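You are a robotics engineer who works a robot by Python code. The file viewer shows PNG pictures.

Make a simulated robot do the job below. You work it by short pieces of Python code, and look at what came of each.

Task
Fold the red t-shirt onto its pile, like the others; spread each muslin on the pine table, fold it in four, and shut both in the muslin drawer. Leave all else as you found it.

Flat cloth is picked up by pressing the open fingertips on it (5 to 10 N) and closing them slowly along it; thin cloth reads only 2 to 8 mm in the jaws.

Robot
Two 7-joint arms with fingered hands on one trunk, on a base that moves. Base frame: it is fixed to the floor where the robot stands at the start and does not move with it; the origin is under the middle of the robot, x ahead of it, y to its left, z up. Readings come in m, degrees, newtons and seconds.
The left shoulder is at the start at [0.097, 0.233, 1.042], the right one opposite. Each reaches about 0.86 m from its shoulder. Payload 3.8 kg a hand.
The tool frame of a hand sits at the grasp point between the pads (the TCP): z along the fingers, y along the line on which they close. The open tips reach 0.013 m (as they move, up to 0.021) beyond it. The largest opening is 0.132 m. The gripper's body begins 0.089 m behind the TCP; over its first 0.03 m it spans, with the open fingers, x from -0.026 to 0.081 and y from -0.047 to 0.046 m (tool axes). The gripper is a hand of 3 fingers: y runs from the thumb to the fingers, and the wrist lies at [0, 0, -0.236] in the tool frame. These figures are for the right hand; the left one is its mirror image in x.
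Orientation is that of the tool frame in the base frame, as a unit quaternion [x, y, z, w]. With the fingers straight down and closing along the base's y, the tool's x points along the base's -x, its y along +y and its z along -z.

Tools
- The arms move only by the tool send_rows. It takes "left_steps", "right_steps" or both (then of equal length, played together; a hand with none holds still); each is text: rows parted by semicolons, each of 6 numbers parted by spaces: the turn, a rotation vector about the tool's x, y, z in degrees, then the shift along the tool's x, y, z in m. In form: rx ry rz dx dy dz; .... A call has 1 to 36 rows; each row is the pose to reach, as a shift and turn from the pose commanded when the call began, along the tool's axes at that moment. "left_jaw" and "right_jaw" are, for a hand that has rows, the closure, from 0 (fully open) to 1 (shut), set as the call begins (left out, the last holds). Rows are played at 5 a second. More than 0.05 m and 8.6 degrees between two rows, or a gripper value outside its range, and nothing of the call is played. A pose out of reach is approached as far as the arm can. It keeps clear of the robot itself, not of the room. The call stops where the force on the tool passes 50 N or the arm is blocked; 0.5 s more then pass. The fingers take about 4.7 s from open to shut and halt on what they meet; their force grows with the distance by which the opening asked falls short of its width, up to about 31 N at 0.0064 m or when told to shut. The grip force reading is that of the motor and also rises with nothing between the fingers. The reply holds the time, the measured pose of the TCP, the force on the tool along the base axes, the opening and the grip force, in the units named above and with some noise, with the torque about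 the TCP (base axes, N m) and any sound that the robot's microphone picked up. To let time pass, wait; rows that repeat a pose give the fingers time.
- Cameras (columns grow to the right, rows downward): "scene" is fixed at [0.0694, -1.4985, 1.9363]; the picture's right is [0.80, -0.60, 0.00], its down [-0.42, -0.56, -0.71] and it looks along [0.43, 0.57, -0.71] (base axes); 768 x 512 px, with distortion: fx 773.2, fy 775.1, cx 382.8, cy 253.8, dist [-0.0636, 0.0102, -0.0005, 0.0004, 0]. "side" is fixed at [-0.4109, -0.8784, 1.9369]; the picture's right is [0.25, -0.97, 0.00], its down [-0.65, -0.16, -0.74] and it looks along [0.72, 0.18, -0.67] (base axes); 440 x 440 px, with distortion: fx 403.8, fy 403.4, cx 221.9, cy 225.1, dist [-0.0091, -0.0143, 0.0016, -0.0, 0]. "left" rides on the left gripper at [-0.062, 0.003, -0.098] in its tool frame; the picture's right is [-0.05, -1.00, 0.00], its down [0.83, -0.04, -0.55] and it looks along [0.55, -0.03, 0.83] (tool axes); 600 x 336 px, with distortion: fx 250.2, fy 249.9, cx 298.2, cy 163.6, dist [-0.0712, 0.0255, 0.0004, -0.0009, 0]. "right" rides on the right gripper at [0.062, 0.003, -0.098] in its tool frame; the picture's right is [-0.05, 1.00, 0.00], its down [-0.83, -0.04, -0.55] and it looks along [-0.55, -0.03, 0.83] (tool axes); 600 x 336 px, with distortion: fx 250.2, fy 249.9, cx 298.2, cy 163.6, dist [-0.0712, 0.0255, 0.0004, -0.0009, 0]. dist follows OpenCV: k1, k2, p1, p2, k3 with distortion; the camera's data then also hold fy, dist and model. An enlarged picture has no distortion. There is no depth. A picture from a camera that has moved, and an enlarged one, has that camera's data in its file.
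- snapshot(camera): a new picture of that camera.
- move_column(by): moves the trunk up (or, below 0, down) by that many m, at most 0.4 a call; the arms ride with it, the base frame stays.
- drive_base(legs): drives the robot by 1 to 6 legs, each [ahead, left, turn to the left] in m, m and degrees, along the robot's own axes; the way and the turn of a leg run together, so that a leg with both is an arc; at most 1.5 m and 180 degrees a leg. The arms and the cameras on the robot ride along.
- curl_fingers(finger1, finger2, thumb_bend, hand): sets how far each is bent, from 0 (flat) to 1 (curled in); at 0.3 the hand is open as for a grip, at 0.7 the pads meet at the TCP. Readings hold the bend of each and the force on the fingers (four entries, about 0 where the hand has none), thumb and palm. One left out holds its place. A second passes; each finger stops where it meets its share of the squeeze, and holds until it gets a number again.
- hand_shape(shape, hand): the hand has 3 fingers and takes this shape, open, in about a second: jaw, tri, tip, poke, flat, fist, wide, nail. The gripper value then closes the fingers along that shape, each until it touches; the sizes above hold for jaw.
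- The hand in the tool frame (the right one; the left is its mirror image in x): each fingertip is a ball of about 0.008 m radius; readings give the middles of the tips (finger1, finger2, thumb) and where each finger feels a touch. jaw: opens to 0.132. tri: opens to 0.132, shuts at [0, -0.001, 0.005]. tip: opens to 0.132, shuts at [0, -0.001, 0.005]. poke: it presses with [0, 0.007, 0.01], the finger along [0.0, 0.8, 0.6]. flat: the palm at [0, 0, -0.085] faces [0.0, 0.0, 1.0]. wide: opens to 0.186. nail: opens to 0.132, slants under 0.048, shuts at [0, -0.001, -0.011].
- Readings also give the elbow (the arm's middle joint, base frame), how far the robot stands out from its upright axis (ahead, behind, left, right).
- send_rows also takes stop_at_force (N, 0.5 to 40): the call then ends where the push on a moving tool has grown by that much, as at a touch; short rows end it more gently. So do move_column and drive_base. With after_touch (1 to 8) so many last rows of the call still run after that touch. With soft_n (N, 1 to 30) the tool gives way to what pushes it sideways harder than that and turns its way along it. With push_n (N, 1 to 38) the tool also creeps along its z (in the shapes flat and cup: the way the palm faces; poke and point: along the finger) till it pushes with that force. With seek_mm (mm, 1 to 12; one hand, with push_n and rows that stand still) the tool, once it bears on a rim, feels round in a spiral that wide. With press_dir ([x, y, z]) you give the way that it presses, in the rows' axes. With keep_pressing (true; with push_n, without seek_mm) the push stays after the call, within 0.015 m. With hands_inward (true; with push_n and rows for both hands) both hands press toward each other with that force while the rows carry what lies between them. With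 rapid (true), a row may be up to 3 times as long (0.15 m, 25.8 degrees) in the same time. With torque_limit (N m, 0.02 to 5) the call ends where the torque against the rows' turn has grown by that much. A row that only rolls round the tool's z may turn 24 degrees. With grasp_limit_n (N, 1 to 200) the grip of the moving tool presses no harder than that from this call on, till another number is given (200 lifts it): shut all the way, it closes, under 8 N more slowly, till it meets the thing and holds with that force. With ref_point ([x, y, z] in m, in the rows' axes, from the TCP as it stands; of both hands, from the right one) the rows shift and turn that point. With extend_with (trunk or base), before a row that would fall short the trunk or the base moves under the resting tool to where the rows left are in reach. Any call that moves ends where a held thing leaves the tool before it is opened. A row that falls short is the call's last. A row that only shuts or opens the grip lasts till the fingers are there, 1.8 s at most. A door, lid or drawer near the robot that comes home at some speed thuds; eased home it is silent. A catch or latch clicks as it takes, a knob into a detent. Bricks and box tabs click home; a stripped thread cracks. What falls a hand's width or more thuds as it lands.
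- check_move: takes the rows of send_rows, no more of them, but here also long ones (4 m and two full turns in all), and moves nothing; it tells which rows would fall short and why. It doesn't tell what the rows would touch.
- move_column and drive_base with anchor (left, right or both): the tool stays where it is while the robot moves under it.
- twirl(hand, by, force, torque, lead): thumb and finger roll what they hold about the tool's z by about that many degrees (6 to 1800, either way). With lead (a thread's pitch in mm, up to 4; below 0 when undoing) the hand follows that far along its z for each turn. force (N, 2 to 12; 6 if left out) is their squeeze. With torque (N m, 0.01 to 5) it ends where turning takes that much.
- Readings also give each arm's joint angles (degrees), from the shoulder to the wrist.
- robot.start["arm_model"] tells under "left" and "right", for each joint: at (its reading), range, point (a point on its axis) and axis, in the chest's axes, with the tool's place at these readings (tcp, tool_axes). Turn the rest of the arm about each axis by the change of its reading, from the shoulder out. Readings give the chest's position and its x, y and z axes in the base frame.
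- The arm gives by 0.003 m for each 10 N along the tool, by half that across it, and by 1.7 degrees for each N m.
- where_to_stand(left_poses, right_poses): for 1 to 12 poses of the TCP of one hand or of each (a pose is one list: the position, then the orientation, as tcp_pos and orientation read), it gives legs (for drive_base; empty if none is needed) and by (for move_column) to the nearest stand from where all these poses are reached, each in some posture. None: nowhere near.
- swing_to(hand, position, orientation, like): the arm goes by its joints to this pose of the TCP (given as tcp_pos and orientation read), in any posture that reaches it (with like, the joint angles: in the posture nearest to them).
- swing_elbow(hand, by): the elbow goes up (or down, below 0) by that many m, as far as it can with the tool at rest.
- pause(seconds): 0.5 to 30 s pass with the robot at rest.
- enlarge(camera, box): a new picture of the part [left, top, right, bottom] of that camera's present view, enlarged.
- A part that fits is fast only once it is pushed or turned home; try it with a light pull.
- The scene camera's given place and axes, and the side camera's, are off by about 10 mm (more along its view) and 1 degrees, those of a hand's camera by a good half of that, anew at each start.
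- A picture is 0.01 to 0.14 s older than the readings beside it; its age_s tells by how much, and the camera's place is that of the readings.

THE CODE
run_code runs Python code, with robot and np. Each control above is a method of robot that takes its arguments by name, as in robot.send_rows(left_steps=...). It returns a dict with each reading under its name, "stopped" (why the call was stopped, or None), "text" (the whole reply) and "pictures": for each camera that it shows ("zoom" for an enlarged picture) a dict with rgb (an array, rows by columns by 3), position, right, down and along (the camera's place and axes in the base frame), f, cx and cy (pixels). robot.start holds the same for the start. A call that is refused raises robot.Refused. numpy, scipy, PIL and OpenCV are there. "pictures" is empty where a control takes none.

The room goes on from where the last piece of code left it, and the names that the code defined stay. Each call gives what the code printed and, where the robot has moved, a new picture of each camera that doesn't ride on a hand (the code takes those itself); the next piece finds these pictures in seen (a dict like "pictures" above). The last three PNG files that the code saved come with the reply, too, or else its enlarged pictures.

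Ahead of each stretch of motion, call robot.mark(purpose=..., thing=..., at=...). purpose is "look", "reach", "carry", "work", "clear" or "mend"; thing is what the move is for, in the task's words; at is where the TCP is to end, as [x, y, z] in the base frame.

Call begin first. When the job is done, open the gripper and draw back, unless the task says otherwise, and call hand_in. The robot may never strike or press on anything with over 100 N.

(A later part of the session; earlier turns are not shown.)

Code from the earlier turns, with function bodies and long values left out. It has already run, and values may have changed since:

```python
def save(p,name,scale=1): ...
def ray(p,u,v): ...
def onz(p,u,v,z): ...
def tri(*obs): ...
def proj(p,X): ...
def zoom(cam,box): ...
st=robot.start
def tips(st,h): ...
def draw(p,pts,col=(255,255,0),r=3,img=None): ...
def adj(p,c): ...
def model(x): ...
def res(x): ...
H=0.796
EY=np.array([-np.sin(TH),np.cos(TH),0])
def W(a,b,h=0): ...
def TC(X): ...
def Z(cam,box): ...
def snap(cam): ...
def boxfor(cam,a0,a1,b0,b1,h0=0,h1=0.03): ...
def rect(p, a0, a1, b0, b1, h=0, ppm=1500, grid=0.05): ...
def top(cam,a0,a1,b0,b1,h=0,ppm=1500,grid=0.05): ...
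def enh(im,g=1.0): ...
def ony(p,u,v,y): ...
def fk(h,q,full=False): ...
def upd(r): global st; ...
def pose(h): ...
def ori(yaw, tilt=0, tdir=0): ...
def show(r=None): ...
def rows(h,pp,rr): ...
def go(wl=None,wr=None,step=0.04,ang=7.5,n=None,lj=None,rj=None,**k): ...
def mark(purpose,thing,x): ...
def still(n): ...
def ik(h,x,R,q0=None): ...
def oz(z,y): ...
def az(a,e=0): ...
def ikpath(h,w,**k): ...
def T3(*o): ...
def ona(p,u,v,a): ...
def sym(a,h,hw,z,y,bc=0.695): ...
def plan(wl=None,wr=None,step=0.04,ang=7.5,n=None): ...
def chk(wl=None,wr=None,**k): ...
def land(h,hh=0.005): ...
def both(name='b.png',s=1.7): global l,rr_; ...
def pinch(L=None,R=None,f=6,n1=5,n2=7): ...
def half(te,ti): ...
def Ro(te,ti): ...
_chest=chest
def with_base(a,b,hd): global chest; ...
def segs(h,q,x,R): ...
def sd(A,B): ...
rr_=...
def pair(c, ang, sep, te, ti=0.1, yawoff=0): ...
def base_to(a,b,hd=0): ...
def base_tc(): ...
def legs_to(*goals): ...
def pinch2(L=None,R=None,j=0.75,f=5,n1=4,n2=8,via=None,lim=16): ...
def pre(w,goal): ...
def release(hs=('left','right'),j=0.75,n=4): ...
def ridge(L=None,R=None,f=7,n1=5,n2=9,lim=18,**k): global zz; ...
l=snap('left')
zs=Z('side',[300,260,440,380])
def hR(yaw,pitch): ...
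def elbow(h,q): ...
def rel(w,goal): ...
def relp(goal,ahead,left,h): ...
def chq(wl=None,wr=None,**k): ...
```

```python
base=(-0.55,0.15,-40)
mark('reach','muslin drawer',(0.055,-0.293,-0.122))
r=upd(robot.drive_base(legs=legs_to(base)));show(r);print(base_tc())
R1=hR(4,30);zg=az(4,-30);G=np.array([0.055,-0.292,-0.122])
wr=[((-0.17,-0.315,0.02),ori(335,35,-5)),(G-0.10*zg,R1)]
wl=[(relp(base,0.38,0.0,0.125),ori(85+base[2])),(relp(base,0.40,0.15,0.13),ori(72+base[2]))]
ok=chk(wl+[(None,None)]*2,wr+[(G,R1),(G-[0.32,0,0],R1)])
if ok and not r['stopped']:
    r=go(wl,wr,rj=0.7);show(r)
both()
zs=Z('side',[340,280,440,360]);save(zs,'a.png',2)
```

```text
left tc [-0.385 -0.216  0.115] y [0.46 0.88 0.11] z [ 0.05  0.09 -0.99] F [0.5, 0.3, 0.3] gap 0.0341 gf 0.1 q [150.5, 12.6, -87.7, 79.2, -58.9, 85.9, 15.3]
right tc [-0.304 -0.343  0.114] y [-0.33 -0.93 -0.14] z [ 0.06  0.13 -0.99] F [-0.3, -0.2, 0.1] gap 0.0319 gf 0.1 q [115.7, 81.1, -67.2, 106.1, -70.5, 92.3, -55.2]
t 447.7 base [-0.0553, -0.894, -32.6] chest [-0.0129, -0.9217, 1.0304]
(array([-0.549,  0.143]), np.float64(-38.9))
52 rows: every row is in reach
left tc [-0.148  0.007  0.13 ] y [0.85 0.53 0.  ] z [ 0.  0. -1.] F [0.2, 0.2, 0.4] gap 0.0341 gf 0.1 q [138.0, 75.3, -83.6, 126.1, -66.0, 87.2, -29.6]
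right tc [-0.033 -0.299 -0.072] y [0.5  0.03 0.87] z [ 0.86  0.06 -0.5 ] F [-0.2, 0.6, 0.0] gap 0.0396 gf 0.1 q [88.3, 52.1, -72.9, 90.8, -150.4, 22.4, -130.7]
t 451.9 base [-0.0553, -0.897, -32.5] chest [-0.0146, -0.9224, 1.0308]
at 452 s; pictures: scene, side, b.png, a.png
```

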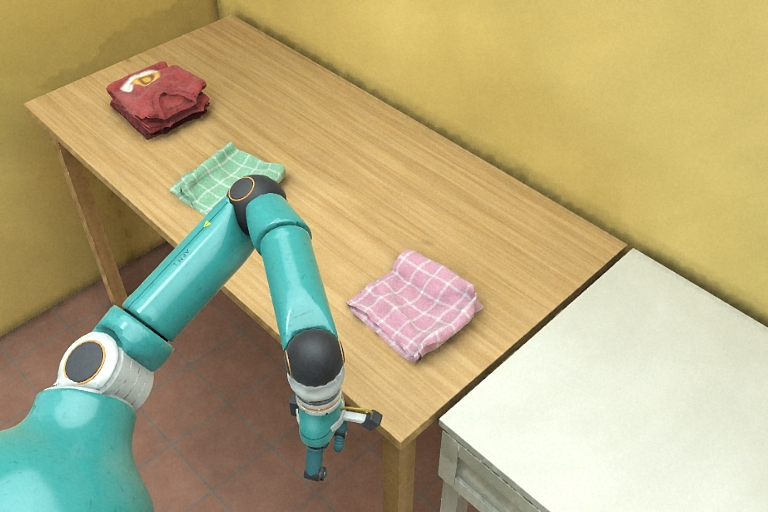

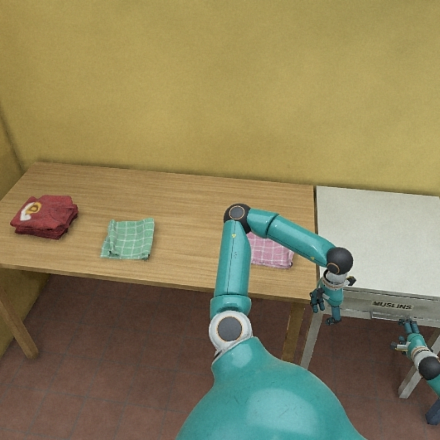

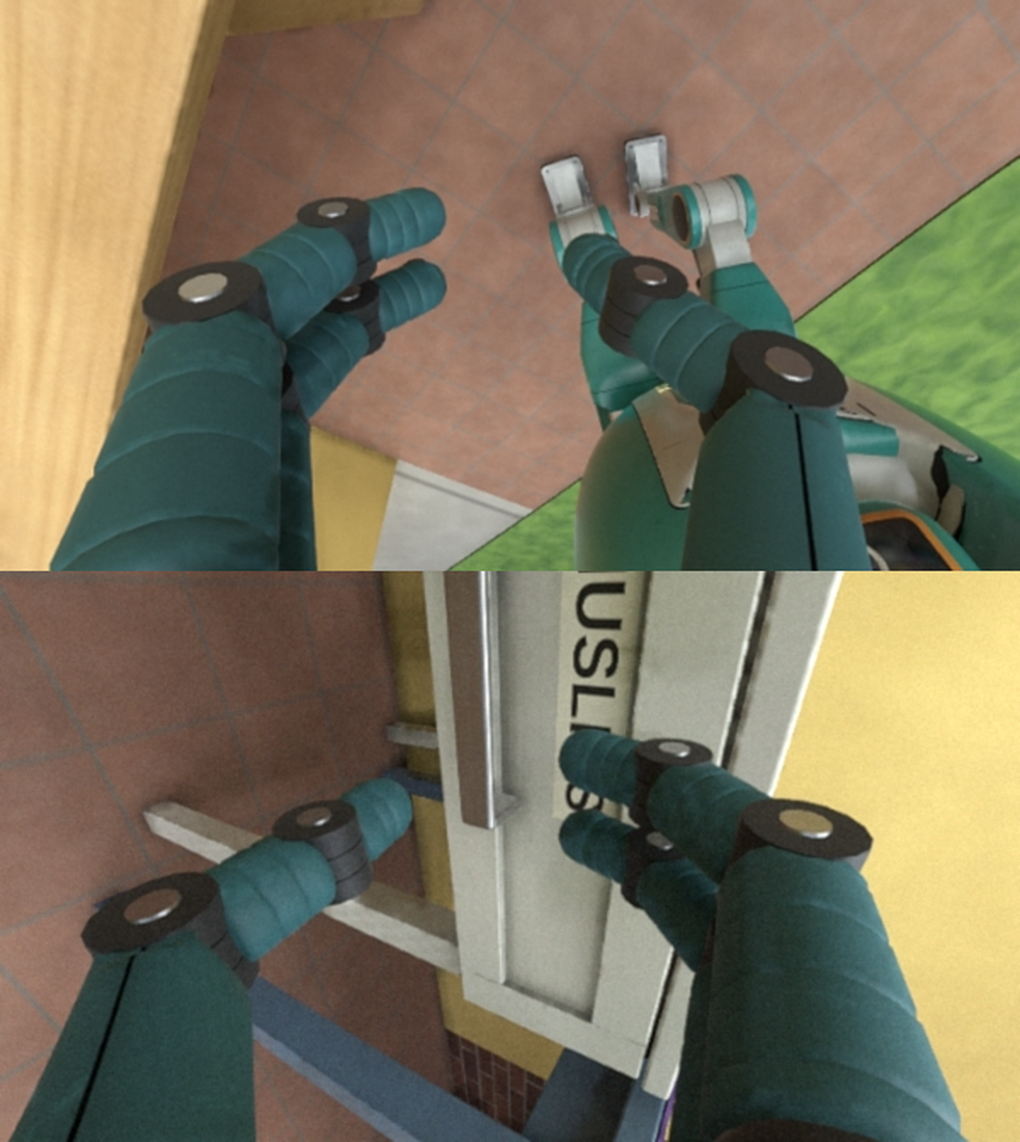

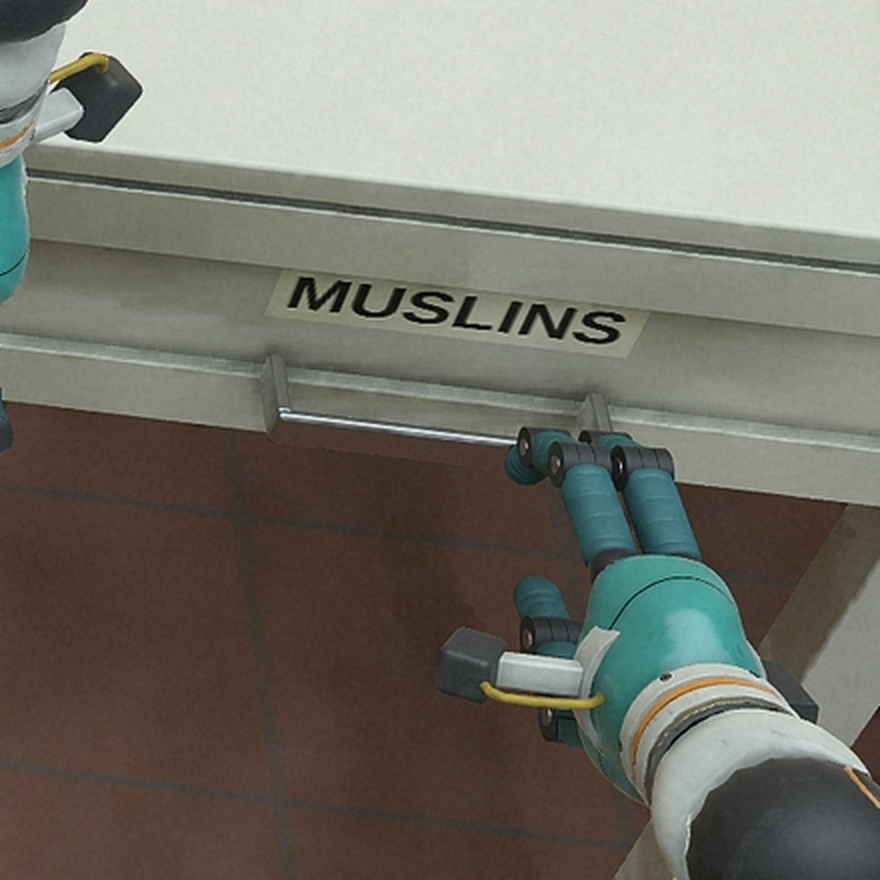

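```python
zr=zoom('right',[200,0,400,190]);save(zr,'a.png',2.2)
zc=Z('scene',[335,235,495,375]);save(zc,'c.png',1.6)
print(zr['rgb'].shape)
for u,v in((493,828-571),(465,822-571),(518,805-571),(487,5),(448,5)): print((u,v),[ona(rr_,u/1.7,v/1.7,a).round(3) for a in(0.04,0.05,0.06,0.085)])
for u,v in((283,412),(270,440),(272,360),(510,443)): print((u,v),[ona(zs,u/2,v/2,a).round(3) for a in(0.04,0.05,0.06,0.085)])
```

```text
(332, 600, 3)
(493, 257) [array([ 0.04 , -0.342, -0.122]), array([ 0.05 , -0.348, -0.129]), array([ 0.06 , -0.354, -0.135]), array([ 0.085, -0.37 , -0.151])]
(465, 251) [array([ 0.04 , -0.342, -0.139]), array([ 0.05 , -0.349, -0.147]), array([ 0.06 , -0.355, -0.154]), array([ 0.085, -0.37 , -0.173])]
(518, 234) [array([ 0.04 , -0.326, -0.108]), array([ 0.05 , -0.331, -0.113]), array([ 0.06 , -0.336, -0.119]), array([ 0.085, -0.349, -0.133])]
(487, 5) [array([ 0.04 , -0.232, -0.121]), array([ 0.05 , -0.232, -0.127]), array([ 0.06 , -0.231, -0.133]), array([ 0.085, -0.23 , -0.149])]
(448, 5) [array([ 0.04 , -0.232, -0.139]), array([ 0.05 , -0.231, -0.147]), array([ 0.06 , -0.23 , -0.154]), array([ 0.085, -0.228, -0.173])]
(283, 412) [array([ 0.04 , -0.22 , -0.108]), array([ 0.05 , -0.224, -0.121]), array([ 0.06 , -0.228, -0.135]), array([ 0.085, -0.239, -0.168])]
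(270, 440) [array([ 0.04 , -0.219, -0.129]), array([ 0.05 , -0.223, -0.142]), array([ 0.06 , -0.228, -0.155]), array([ 0.085, -0.239, -0.189])]
(272, 360) [array([ 0.04 , -0.207, -0.074]), array([ 0.05 , -0.211, -0.087]), array([ 0.06 , -0.215, -0.1  ]), array([ 0.085, -0.226, -0.132])]
(510, 443) [array([ 0.04 , -0.313, -0.111]), array([ 0.05 , -0.318, -0.124]), array([ 0.06 , -0.323, -0.137]), array([ 0.085, -0.337, -0.17 ])]
at 452 s; pictures: a.png, c.png
```

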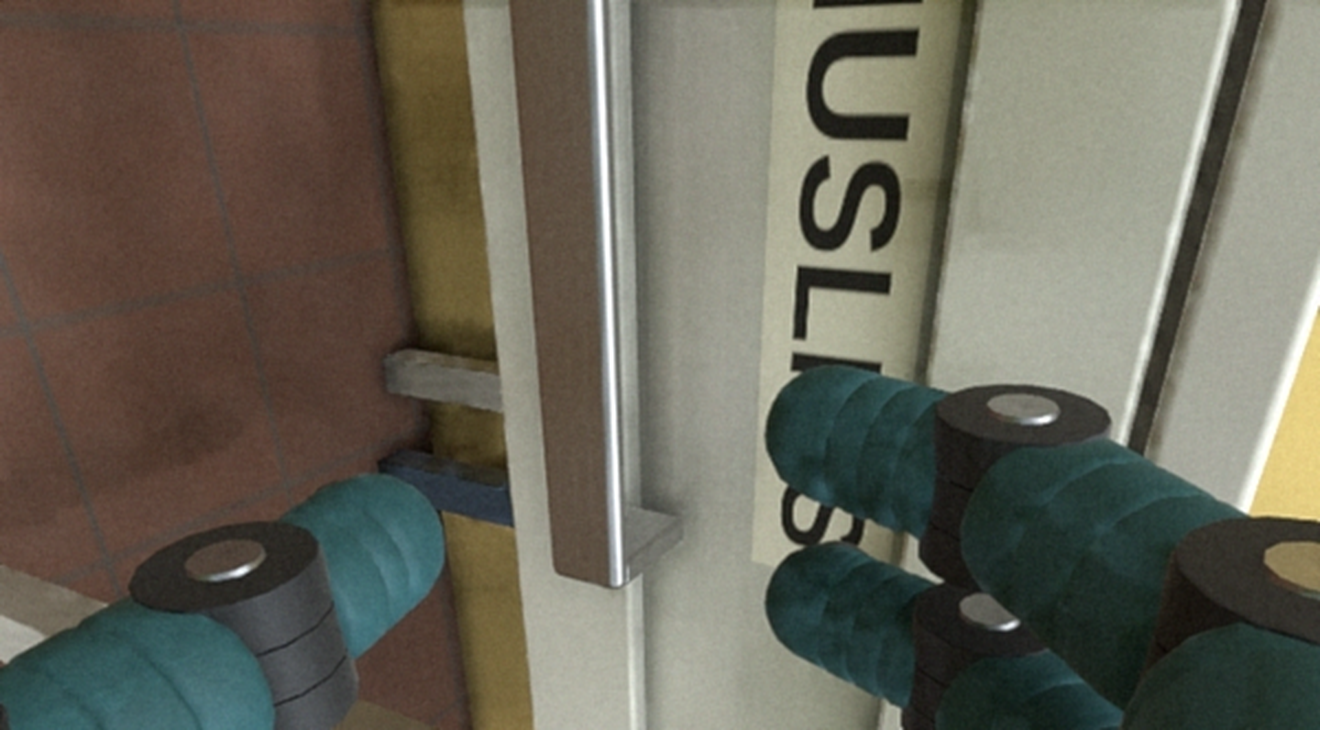

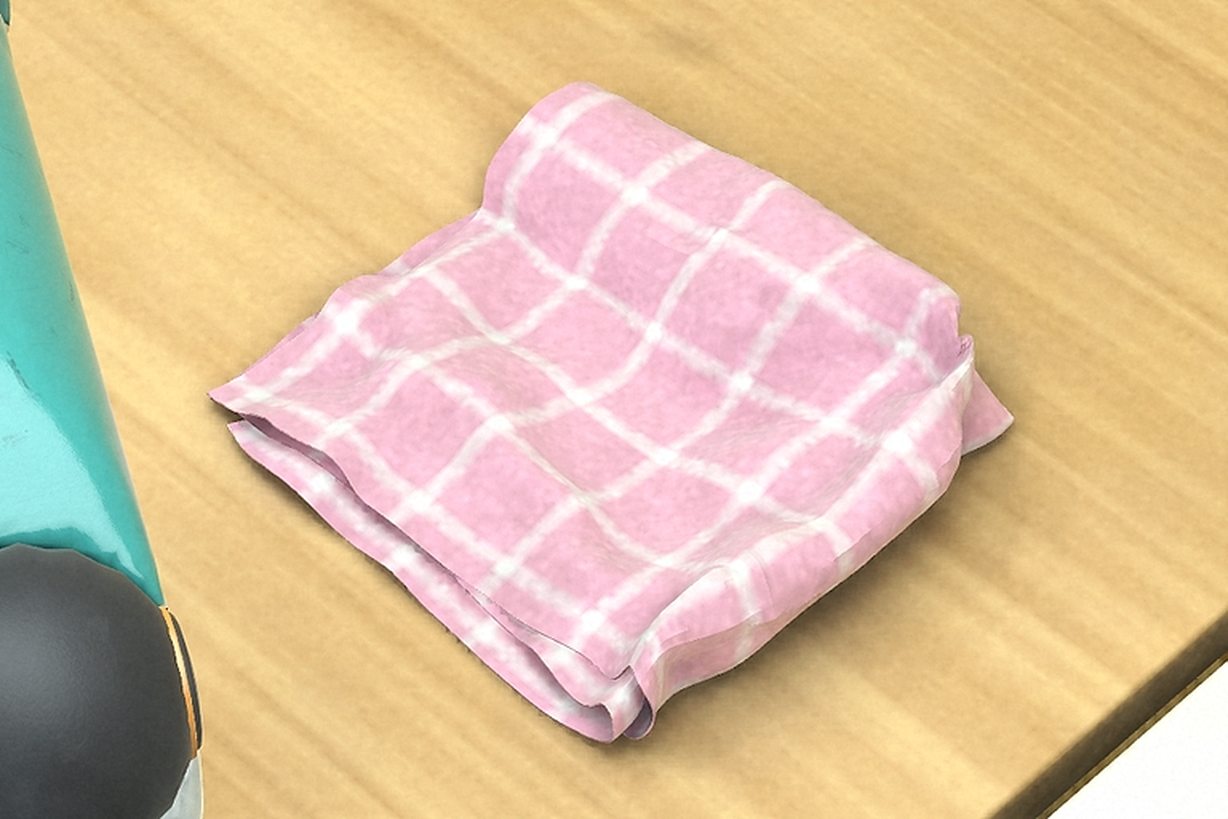

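```python
print('label br',T3((zr,755,560,2.2),(zs,627,358,2)))
print('post base',T3((zr,682,515,2.2),(zs,603,395,2)))
print('U top',T3((zr,918,42,2.2),(zs,365,284,2)))
for u,v in((626,584),(556,573),(682,515),(636,576),(645,700),(612,5),(513,5),(632,5)): print((u,v),[ona(zr,u/2.2,v/2.2,a).round(4)[1:] for a in(0.05,0.06,0.081,0.087)])
print(onz(rr_,150/1.7,(830-571)/1.7,0),TC(onz(rr_,150/1.7,(830-571)/1.7,0)))
```

```text
label br (array([ 0.0985, -0.366 , -0.1156]), [0.0063, 0.0063])
post base (array([ 0.0943, -0.3583, -0.137 ]), [0.0095, 0.0095])
U top (array([ 0.0827, -0.2432, -0.0754]), [0.0076, 0.0076])
(626, 584) [array([-0.3474, -0.1273]), array([-0.3536, -0.1336]), array([-0.3665, -0.147 ]), array([-0.3702, -0.1508])]
(556, 573) [array([-0.3494, -0.1483]), array([-0.3557, -0.1559]), array([-0.3689, -0.1719]), array([-0.3726, -0.1764])]
(682, 515) [array([-0.3261, -0.1117]), array([-0.331 , -0.1171]), array([-0.3413, -0.1286]), array([-0.3442, -0.1318])]
(636, 576) [array([-0.3445, -0.1243]), array([-0.3505, -0.1305]), array([-0.3631, -0.1435]), array([-0.3666, -0.1472])]
(645, 700) [array([-0.3802, -0.1227]), array([-0.3883, -0.1288]), array([-0.4053, -0.1416]), array([-0.4101, -0.1452])]
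(612, 5) [array([-0.23  , -0.1259]), array([-0.2293, -0.1322]), array([-0.2277, -0.1454]), array([-0.2273, -0.1491])]
(513, 5) [array([-0.229, -0.148]), array([-0.2282, -0.1556]), array([-0.2265, -0.1715]), array([-0.226 , -0.1761])]
(632, 5) [array([-0.2302, -0.1217]), array([-0.2295, -0.1277]), array([-0.2279, -0.1404]), array([-0.2275, -0.144 ])]
[ 0.653  -1.4955  0.    ] [ 0.0893 -0.5327 -0.796 ]
at 452 s; pictures: none, as the robot has not moved
```

```python
zr0=zr;rr0=rr_
R1=hR(4,26);zg=az(4,-26);G=np.array([0.055,-0.288,-0.139])
r=go(None,[(G-0.035*zg,R1)],step=0.02);show(r)
zr=zoom('right',[200,60,400,250]);save(zr,'a.png',2.2);both()
```

```text
left tc [-0.148  0.007  0.129] y [0.85 0.53 0.  ] z [ 0. -0. -1.] F [0.1, 0.5, 0.0] gap 0.0341 gf 0.1 q [138.0, 75.2, -83.6, 126.1, -66.1, 87.2, -29.5]
right tc [ 0.025 -0.289 -0.124] y [0.44 0.03 0.9 ] z [ 0.89  0.07 -0.44] F [-0.6, 0.2, 0.1] gap 0.0396 gf 0.0 q [84.7, 37.3, -69.2, 69.1, -150.7, 11.8, -139.6]
t 453.1 base [-0.0552, -0.8969, -32.5] chest [-0.0142, -0.9221, 1.0311]
at 453 s; pictures: scene, side, a.png, b.png
```

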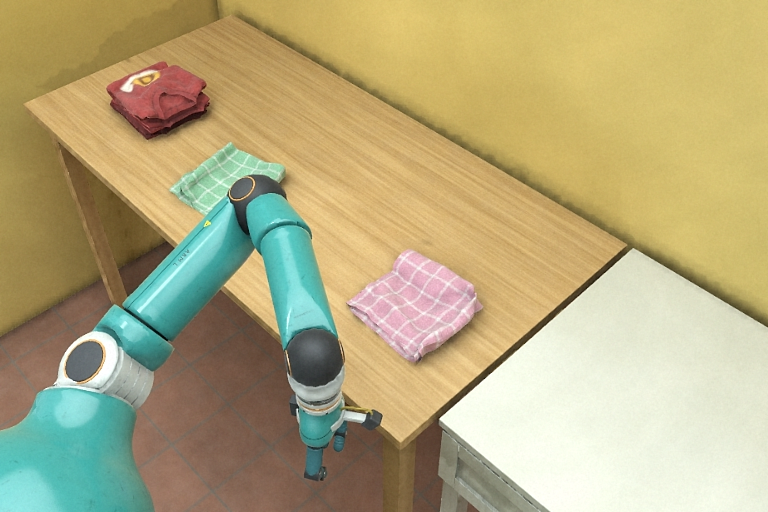

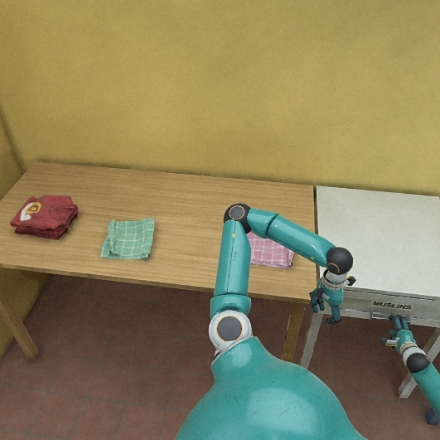

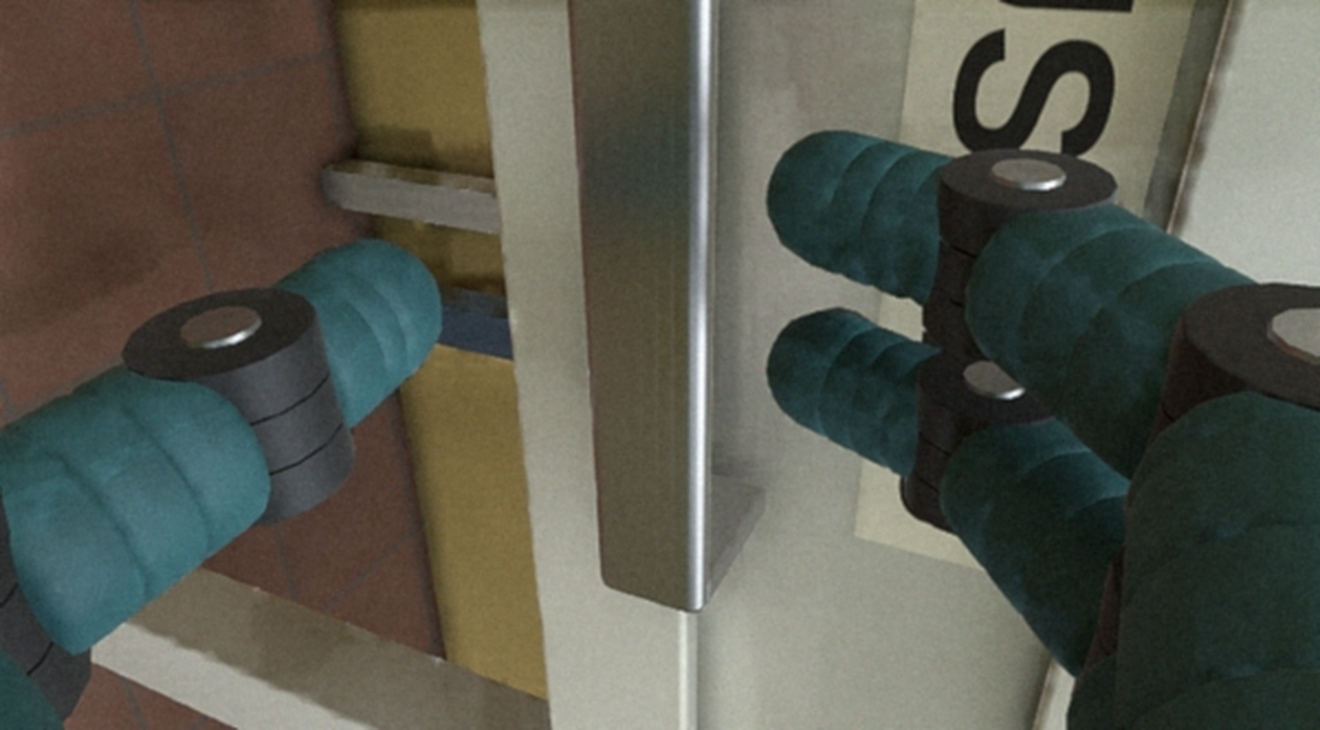

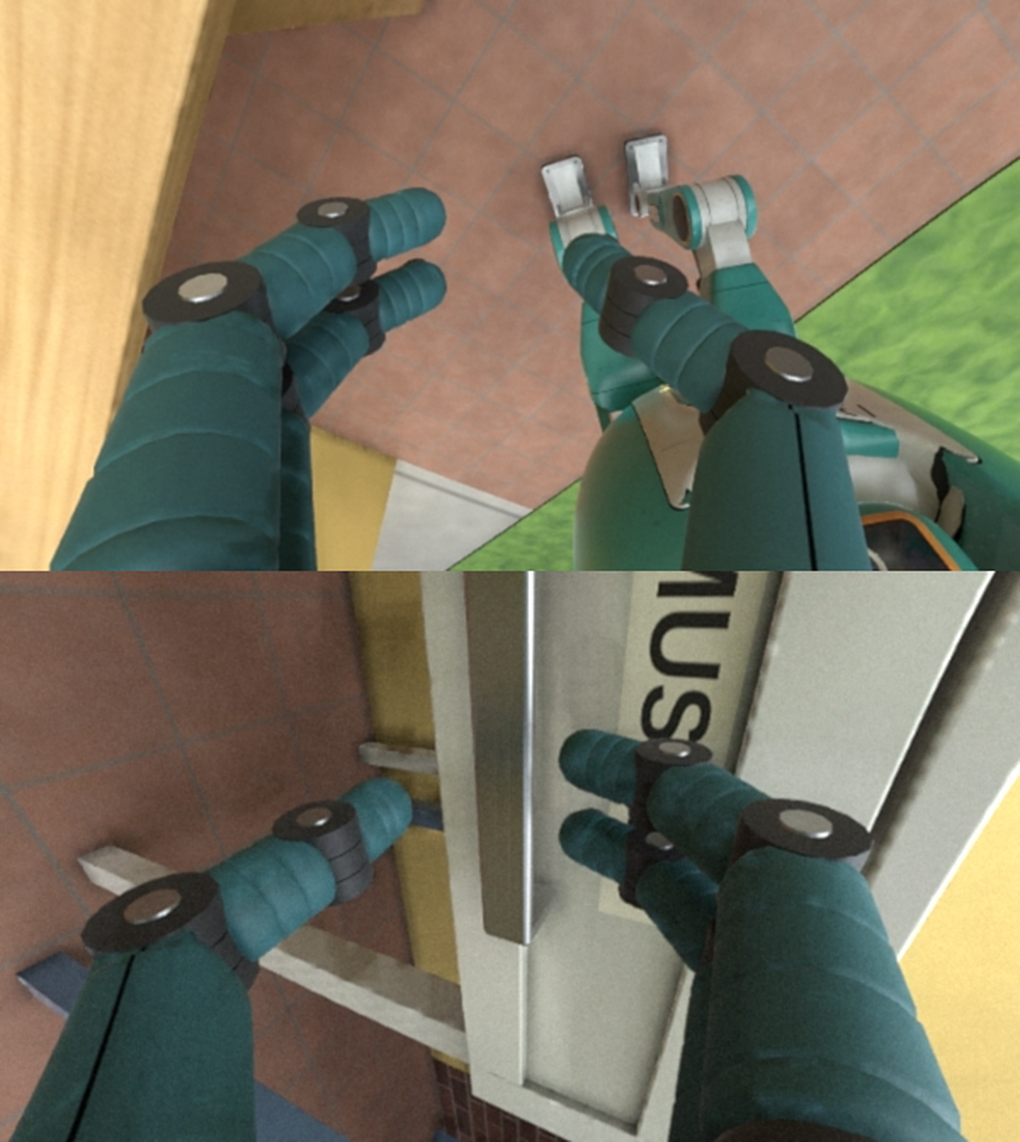

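```python
print('bar top corner',T3((zr0,624,586,2.2),(zr,703,611,2.2)))
print('bar bot corner',T3((zr0,555,573,2.2),(zr,604,585,2.2)))
print('post base',T3((zr0,682,515,2.2),(zr,765,491,2.2)))
print('label',T3((zr0,753,560,2.2),(zr,856,537,2.2)))
print('drawer br',T3((rr0,464,998-571,1.7),(rr_,475,1098-571,1.7)))
print('panel br',T3((rr0,500,980-571,1.7),(rr_,522,1082-571,1.7)))
for u,v in((703,611),(604,585),(712,590),(708,5),(716,5),(570,5)): print((u,v),[ona(zr,u/2.2,v/2.2,a).round(4)[1:] for a in(0.05,0.055,0.06,0.065)])
```

```text
bar top corner (array([ 0.0454, -0.3453, -0.125 ]), [0.0001, 0.0001])
bar bot corner (array([ 0.044 , -0.3456, -0.1438]), [0.0002, 0.0002])
post base (array([ 0.0719, -0.337 , -0.1239]), [0.0003, 0.0003])
label (array([ 0.0834, -0.3511, -0.1086]), [0.0001, 0.0001])
drawer br (array([ 0.0718, -0.5326, -0.1777]), [0.0007, 0.0007])
panel br (array([ 0.0777, -0.4981, -0.1442]), [0.001, 0.001])
(703, 611) [array([-0.35 , -0.127]), array([-0.3549, -0.1292]), array([-0.3599, -0.1314]), array([-0.3649, -0.1335])]
(604, 585) [array([-0.3514, -0.1471]), array([-0.3564, -0.1502]), array([-0.3614, -0.1532]), array([-0.3664, -0.1562])]
(712, 590) [array([-0.3445, -0.1254]), array([-0.3493, -0.1275]), array([-0.354 , -0.1295]), array([-0.3587, -0.1316])]
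(708, 5) [array([-0.2503, -0.1271]), array([-0.2509, -0.1293]), array([-0.2516, -0.1314]), array([-0.2522, -0.1336])]
(716, 5) [array([-0.2502, -0.1261]), array([-0.2509, -0.1282]), array([-0.2515, -0.1303]), array([-0.2522, -0.1324])]
(570, 5) [array([-0.251 , -0.1472]), array([-0.2517, -0.1502]), array([-0.2524, -0.1532]), array([-0.2531, -0.1562])]
at 453 s; pictures: none, as the robot has not moved
```

```python
G=np.array([0.0468,-0.285,-0.1337])
r=go(None,[(G,R1)],step=0.012)
r=upd(robot.send_rows(right_steps=still(6),right_jaw=1,grasp_limit_n=200));show(r);print(st['right_fingertips'],st['right_finger forces'])
z1=zoom('right',[200,60,400,250])
if 0.008<st['right_finger_gap']<0.026:
    mark('work','muslin drawer',(-0.25,-0.285,-0.134))
    P0=TC(pose('right')[0])
    r=go(None,[(P0-[0.008,0,0],None),(P0-[0.06,0,0],None)],step=0.008,soft_n=6);show(r);print(r['text'][-500:])
save(np.vstack([z1['rgb'],zoom('right',[200,60,400,250])['rgb']]),'a.png',1.4)
zs=Z('side',[310,260,440,380]);save(zs,'c.png',2)
```

```text
left tc [-0.146  0.007  0.129] y [0.85 0.53 0.  ] z [ 0.  0. -1.] F [-0.1, 0.4, 0.0] gap 0.0341 gf 0.2 q [138.0, 75.2, -83.6, 126.1, -66.0, 87.1, -29.5]
right tc [ 0.051 -0.284 -0.139] y [0.45 0.03 0.89] z [ 0.89  0.06 -0.45] F [14.0, 0.9, -4.7] gap 0.0084 gf 30.2 q [87.7, 31.4, -72.2, 59.3, -149.0, 9.0, -139.8]
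t 457.5 base [-0.0552, -0.8969, -32.5] chest [-0.0127, -0.9226, 1.0309]
[[0.0116, 0.0103, 0.0035], [-0.012, 0.0068, 0.0027], [0.0004, -0.0065, 0.0014]] [11.5, 10.8, 0.0, 0.1, 23.1, 0.0]
left tc [-0.147  0.007  0.129] y [0.85 0.53 0.  ] z [ 0.  0. -1.] F [0.0, 0.4, 0.1] gap 0.0341 gf 0.1 q [138.0, 75.2, -83.6, 126.1, -66.0, 87.1, -29.5]
right tc [-0.011 -0.284 -0.141] y [0.45 0.03 0.89] z [ 0.89  0.06 -0.45] F [4.3, 2.6, -4.4] gap 0.0046 gf 31.2 q [76.7, 39.8, -62.7, 77.5, -157.3, 16.4, -139.5]
t 459.6 base [-0.0552, -0.8969, -32.5] chest [-0.0132, -0.9224, 1.0312]
.0146], [-0.0111, 0.0172, -0.0159], [-0.0001, -0.0013, -0.0043]]
right_joint angles: [76.7, 39.8, -62.7, 77.5, -157.3, 16.4, -139.5]
right_elbow: [0.041, -1.3729, 0.8479]
right joints allow a turn about the tool's z of: [360.0, -40.0]
trunk travel left (down, up): [-0.331, 0.151]
robot x, y, heading: [-0.0552, -0.8969, -32.5]
stands out: [0.71, 0.28, 0.5, 0.42]
chest position: [-0.0132, -0.9224, 1.0312]
chest axes: [[0.726, -0.4631, -0.5084], [0.5377, 0.8432, -0.0003], [0.4288, -0.2731, 0.8611]]
at 460 s; pictures: scene, side, a.png, c.png
```

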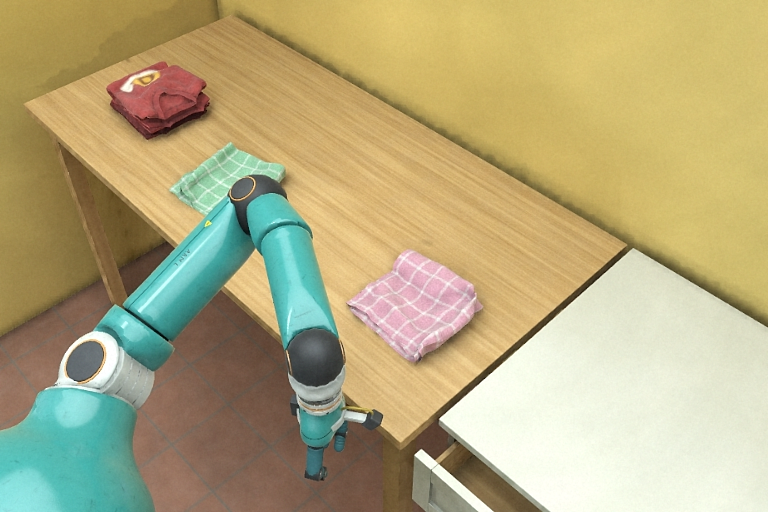

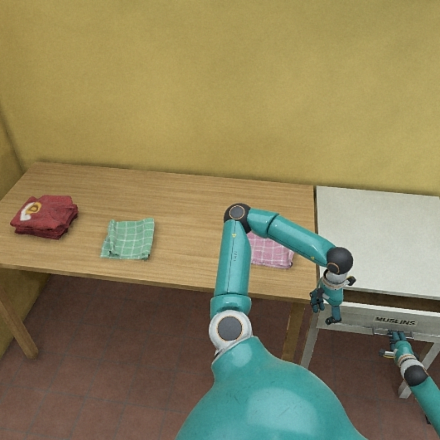

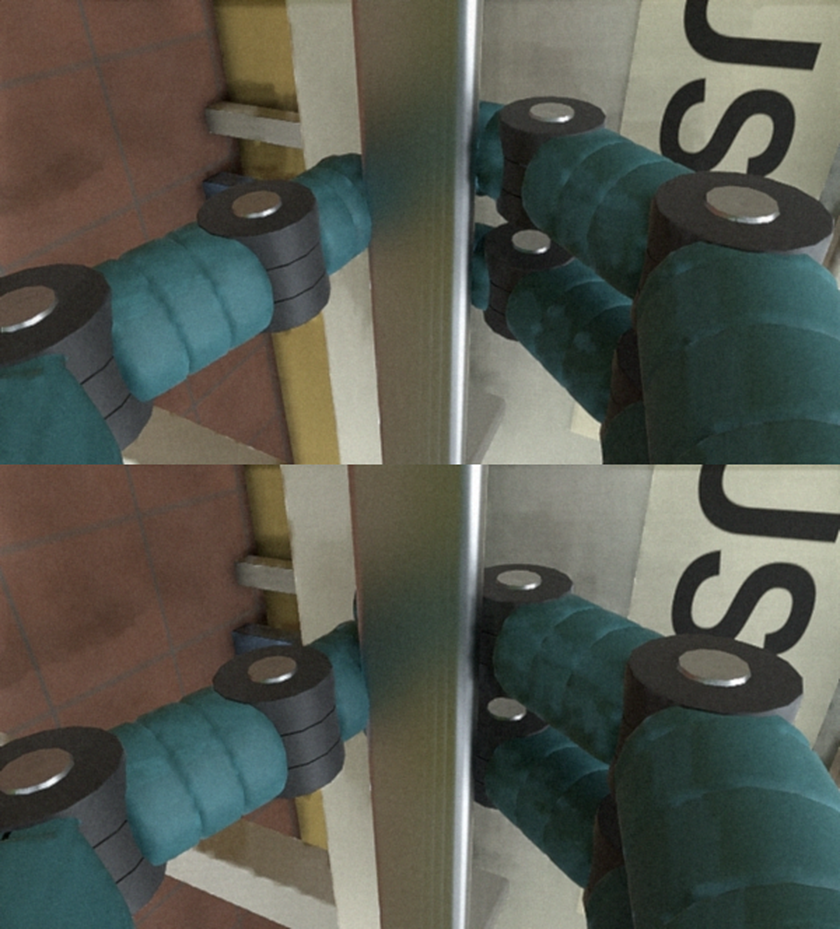

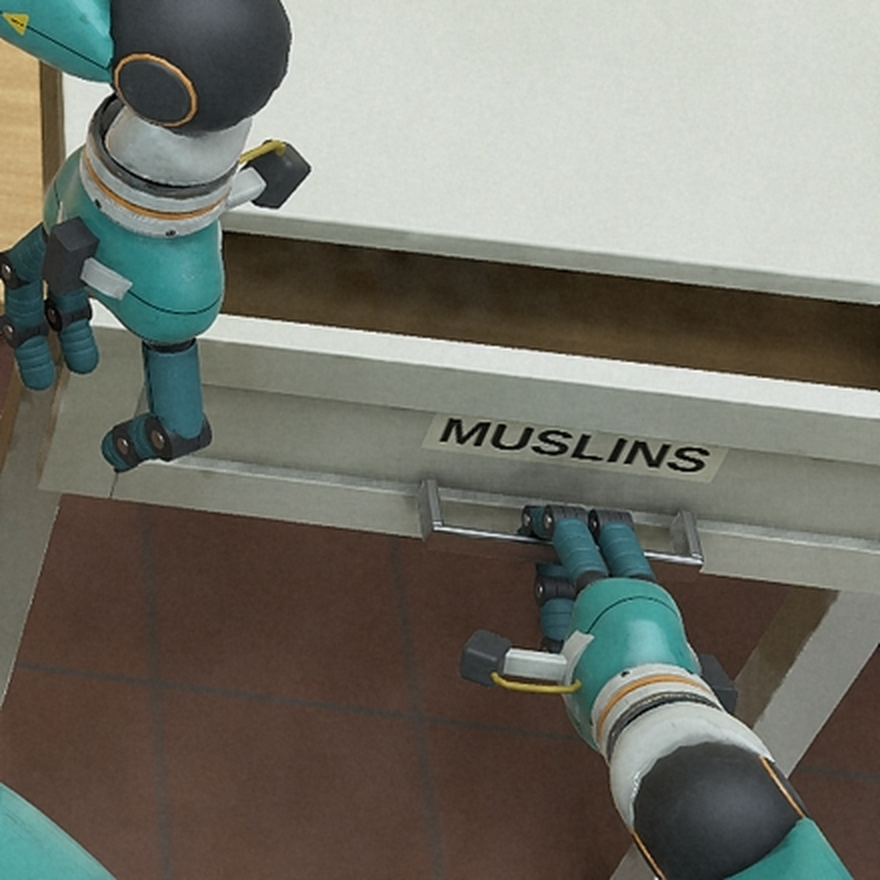

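```python
P1=TC(pose('right')[0])
r=go(None,[(P1-[0.15,0,0],None)],step=0.016,soft_n=6);show(r)
if not r['stopped']:
    P2=TC(pose('right')[0])
    r=go(None,[(P2-[0.12,0,0],None)],step=0.008,soft_n=6,stop_at_force=10);show(r)
zs=Z('side',[300,260,440,420]);save(zs,'c.png',2)
both()
```

```text
left tc [-0.147  0.007  0.129] y [0.85 0.53 0.  ] z [ 0.  0. -1.] F [-0.1, 0.4, 0.1] gap 0.0341 gf 0.1 q [138.0, 75.2, -83.6, 126.1, -66.0, 87.1, -29.5]
right tc [-0.161 -0.285 -0.141] y [0.45 0.03 0.89] z [ 0.89  0.06 -0.45] F [3.9, 2.1, -2.7] gap 0.0024 gf 31.2 q [52.1, 55.4, -48.3, 106.7, -165.0, 21.2, -140.4]
t 462.0 base [-0.0553, -0.8969, -32.5] chest [-0.0138, -0.9224, 1.0309]
left tc [-0.147  0.007  0.129] y [0.85 0.53 0.  ] z [ 0.  0. -1.] F [-0.1, 0.4, 0.1] gap 0.0341 gf 0.0 q [138.0, 75.2, -83.6, 126.1, -66.0, 87.1, -29.5]
right tc [-0.281 -0.286 -0.141] y [0.44 0.03 0.9 ] z [ 0.89  0.06 -0.44] F [4.2, 3.2, -0.3] gap 0.0024 gf 30.5 q [27.0, 64.1, -33.0, 120.2, -165.0, 15.3, -146.4]
t 467.2 base [-0.0552, -0.8969, -32.5] chest [-0.0138, -0.9223, 1.0309]
at 467 s; pictures: scene, side, c.png, b.png
```

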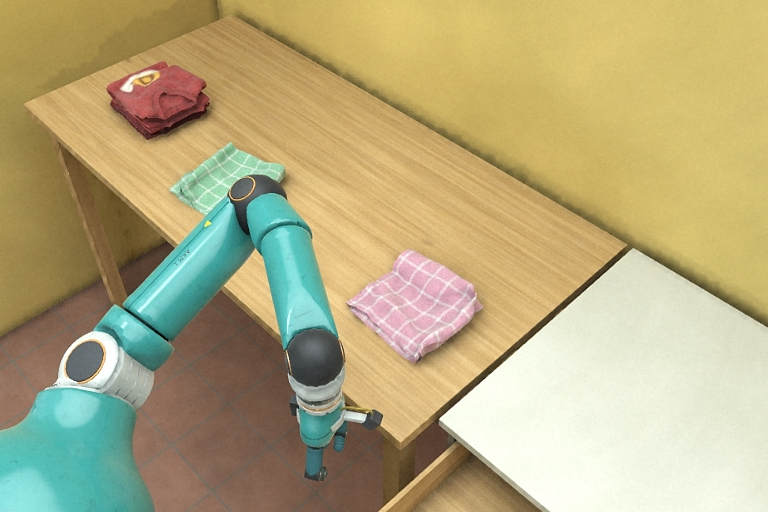

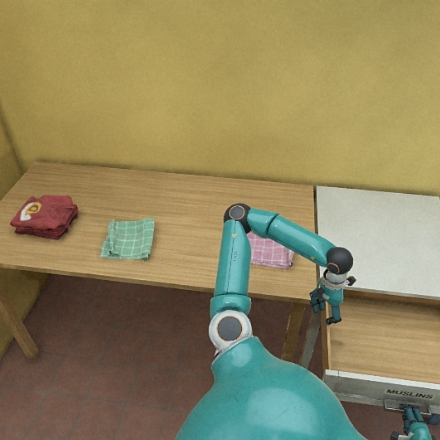

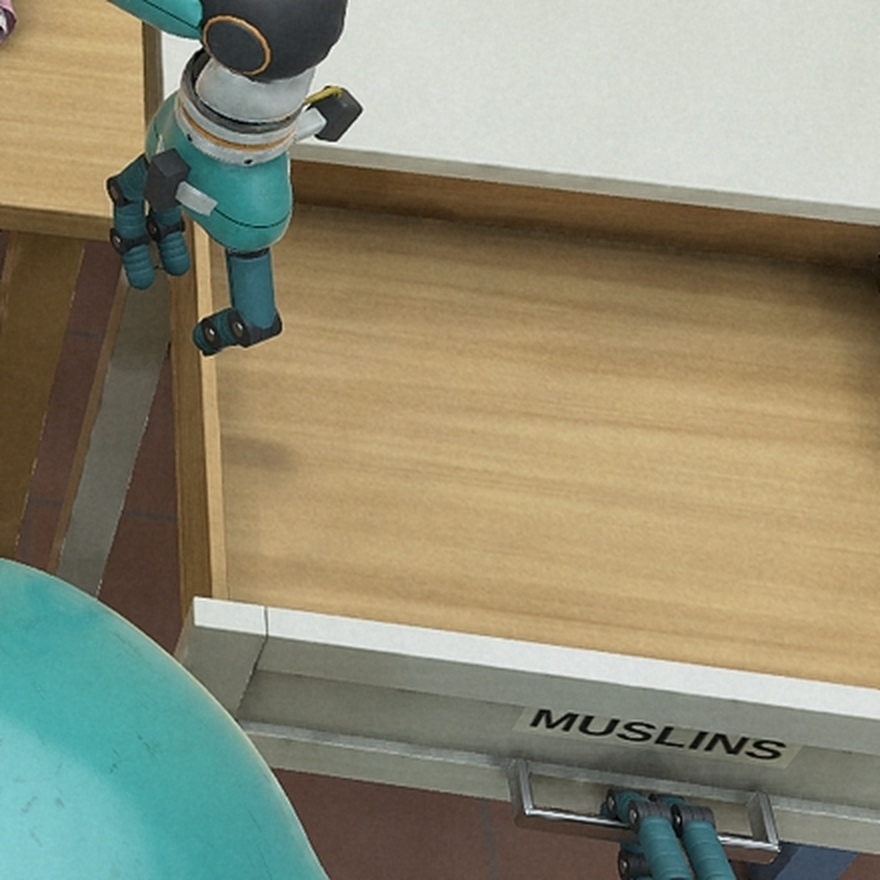

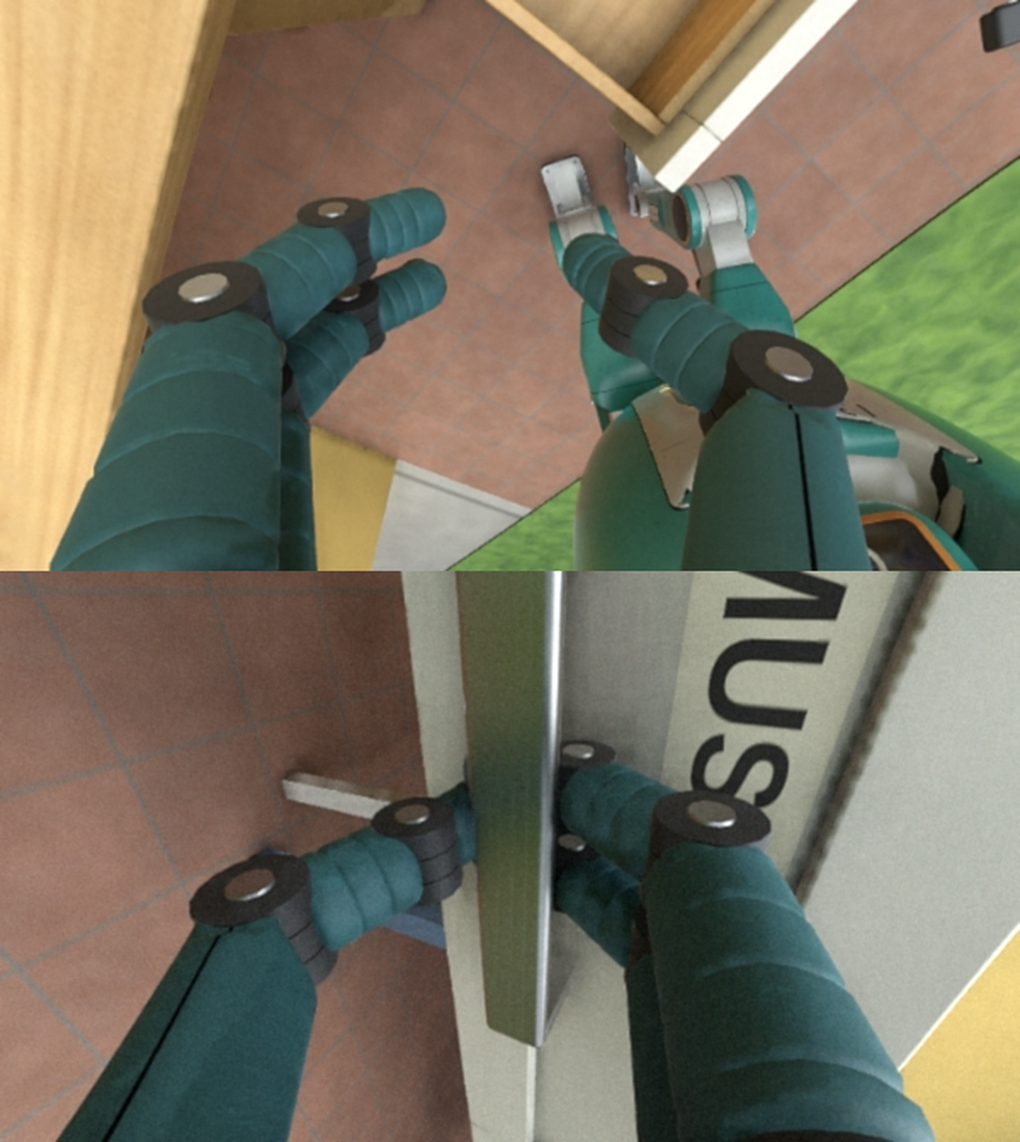

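```python
zl=zoom('left',[270,0,520,130]);save(zl,'a.png',2)
zc=Z('scene',[370,400,560,512]);save(zc,'b.png',1.5)
print('panel top outer L',T3((zs,193,622,2),(l,672,190,1.7)))
print('panel top inner L',T3((zs,195,597,2),(l,655,177,1.7)))
for hh in(-0.15,-0.16,-0.17):
    print(hh,'floor FL (left cam)',TC(onz(l,632/1.7,93/1.7,H+hh)).round(3),'side: L wall',TC(onz(zs,227/2,590/2,H+hh)).round(3),'back',TC(onz(zs,300/2,206/2,H+hh)).round(3),TC(onz(zs,870/2,272/2,H+hh)).round(3))
```

```text
panel top outer L (array([-0.2568, -0.0221, -0.0261]), [0.0012, 0.0012])
panel top inner L (array([-0.2416, -0.0227, -0.0255]), [0.0021, 0.0021])
-0.15 floor FL (left cam) [-0.235 -0.051 -0.15 ] side: L wall [-0.163 -0.068 -0.15 ] back [ 0.149 -0.136 -0.15 ] [ 0.149 -0.53  -0.15 ]
-0.16 floor FL (left cam) [-0.238 -0.051 -0.16 ] side: L wall [-0.158 -0.07  -0.16 ] back [ 0.158 -0.139 -0.16 ] [ 0.157 -0.536 -0.16 ]
-0.17 floor FL (left cam) [-0.242 -0.051 -0.17 ] side: L wall [-0.152 -0.073 -0.17 ] back [ 0.166 -0.141 -0.17 ] [ 0.166 -0.542 -0.17 ]
at 467 s; pictures: a.png, b.png
```

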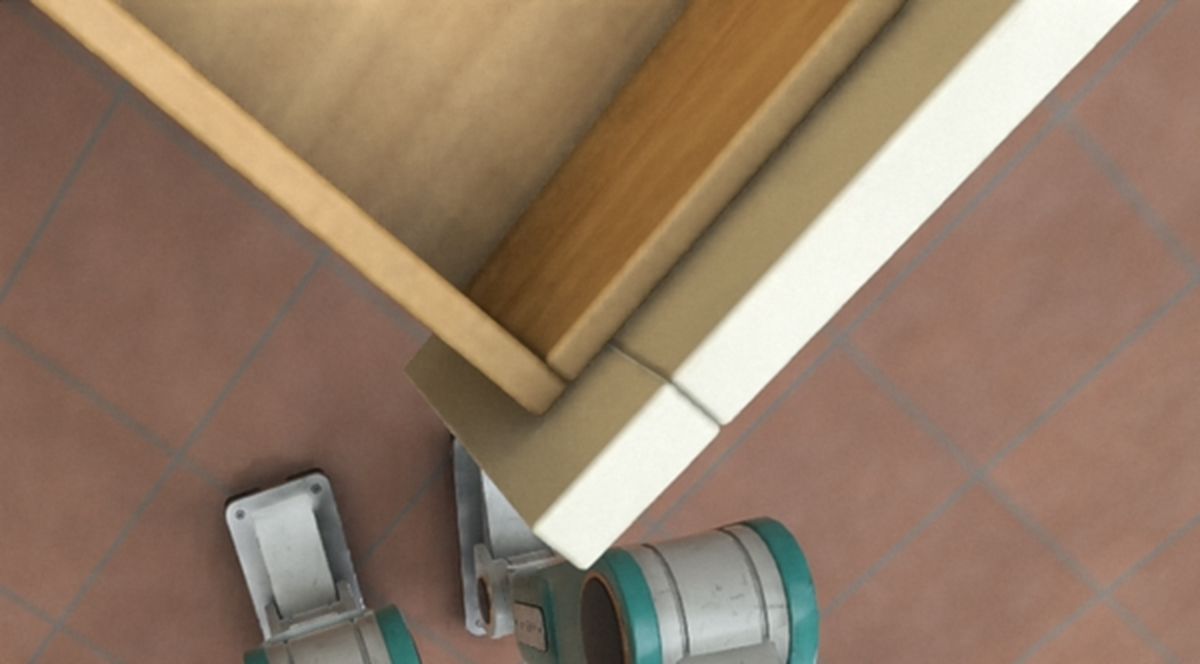

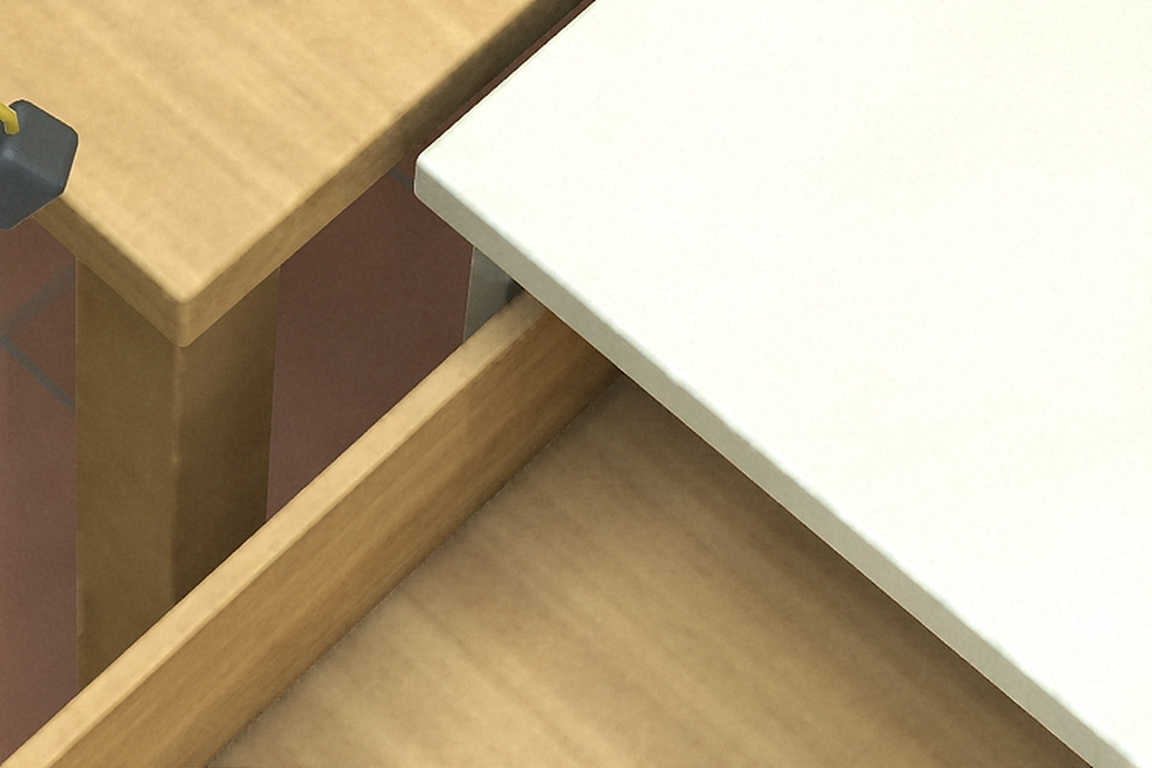

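```python
def onb(p,u,v,b):
    o,d=ray(p,u,v);return TC(o+d*(b-TC(o)[1])/(d@EY))
for u,v in((540,413),(566,382),(405,370)):print(ona(zl,u/2,v/2,-0.241).round(3))
for a in(-0.229,-0.231):print('fw',ona(zl,548/2,358/2,a).round(3),ona(zl,470/2,290/2,a).round(3),ona(zl,690/2,0,a).round(3))
for b in(-0.045,-0.05,-0.055):print(b,'top',onb(zc,400/1.5,432/1.5,b).round(3),'floor',onb(zc,400/1.5,578/1.5,b).round(3))
zs2=Z('side',[400,280,440,340]);save(zs2,'a.png',1.5)
print('table front edge',[TC(onz(zc,u/1.5,v/1.5,H)).round(3) for u,v in((420,158),(1130,765))])
```

```text
[-0.241 -0.039 -0.066]
[-0.241 -0.048 -0.067]
[-0.241 -0.021 -0.176]
fw [-0.229 -0.049 -0.057] [-0.229 -0.051 -0.137] [-0.229 -0.137 -0.146]
fw [-0.231 -0.049 -0.062] [-0.231 -0.051 -0.144] [-0.231 -0.138 -0.152]
-0.045 top [ 0.045 -0.045 -0.069] floor [ 0.052 -0.045 -0.163]
-0.05 top [ 0.039 -0.05  -0.056] floor [ 0.046 -0.05  -0.148]
-0.055 top [ 0.033 -0.055 -0.042] floor [ 0.039 -0.055 -0.133]
table front edge [array([ 0.082, -0.015,  0.   ]), array([ 0.078, -0.266,  0.   ])]
at 467 s; pictures: a.png
```

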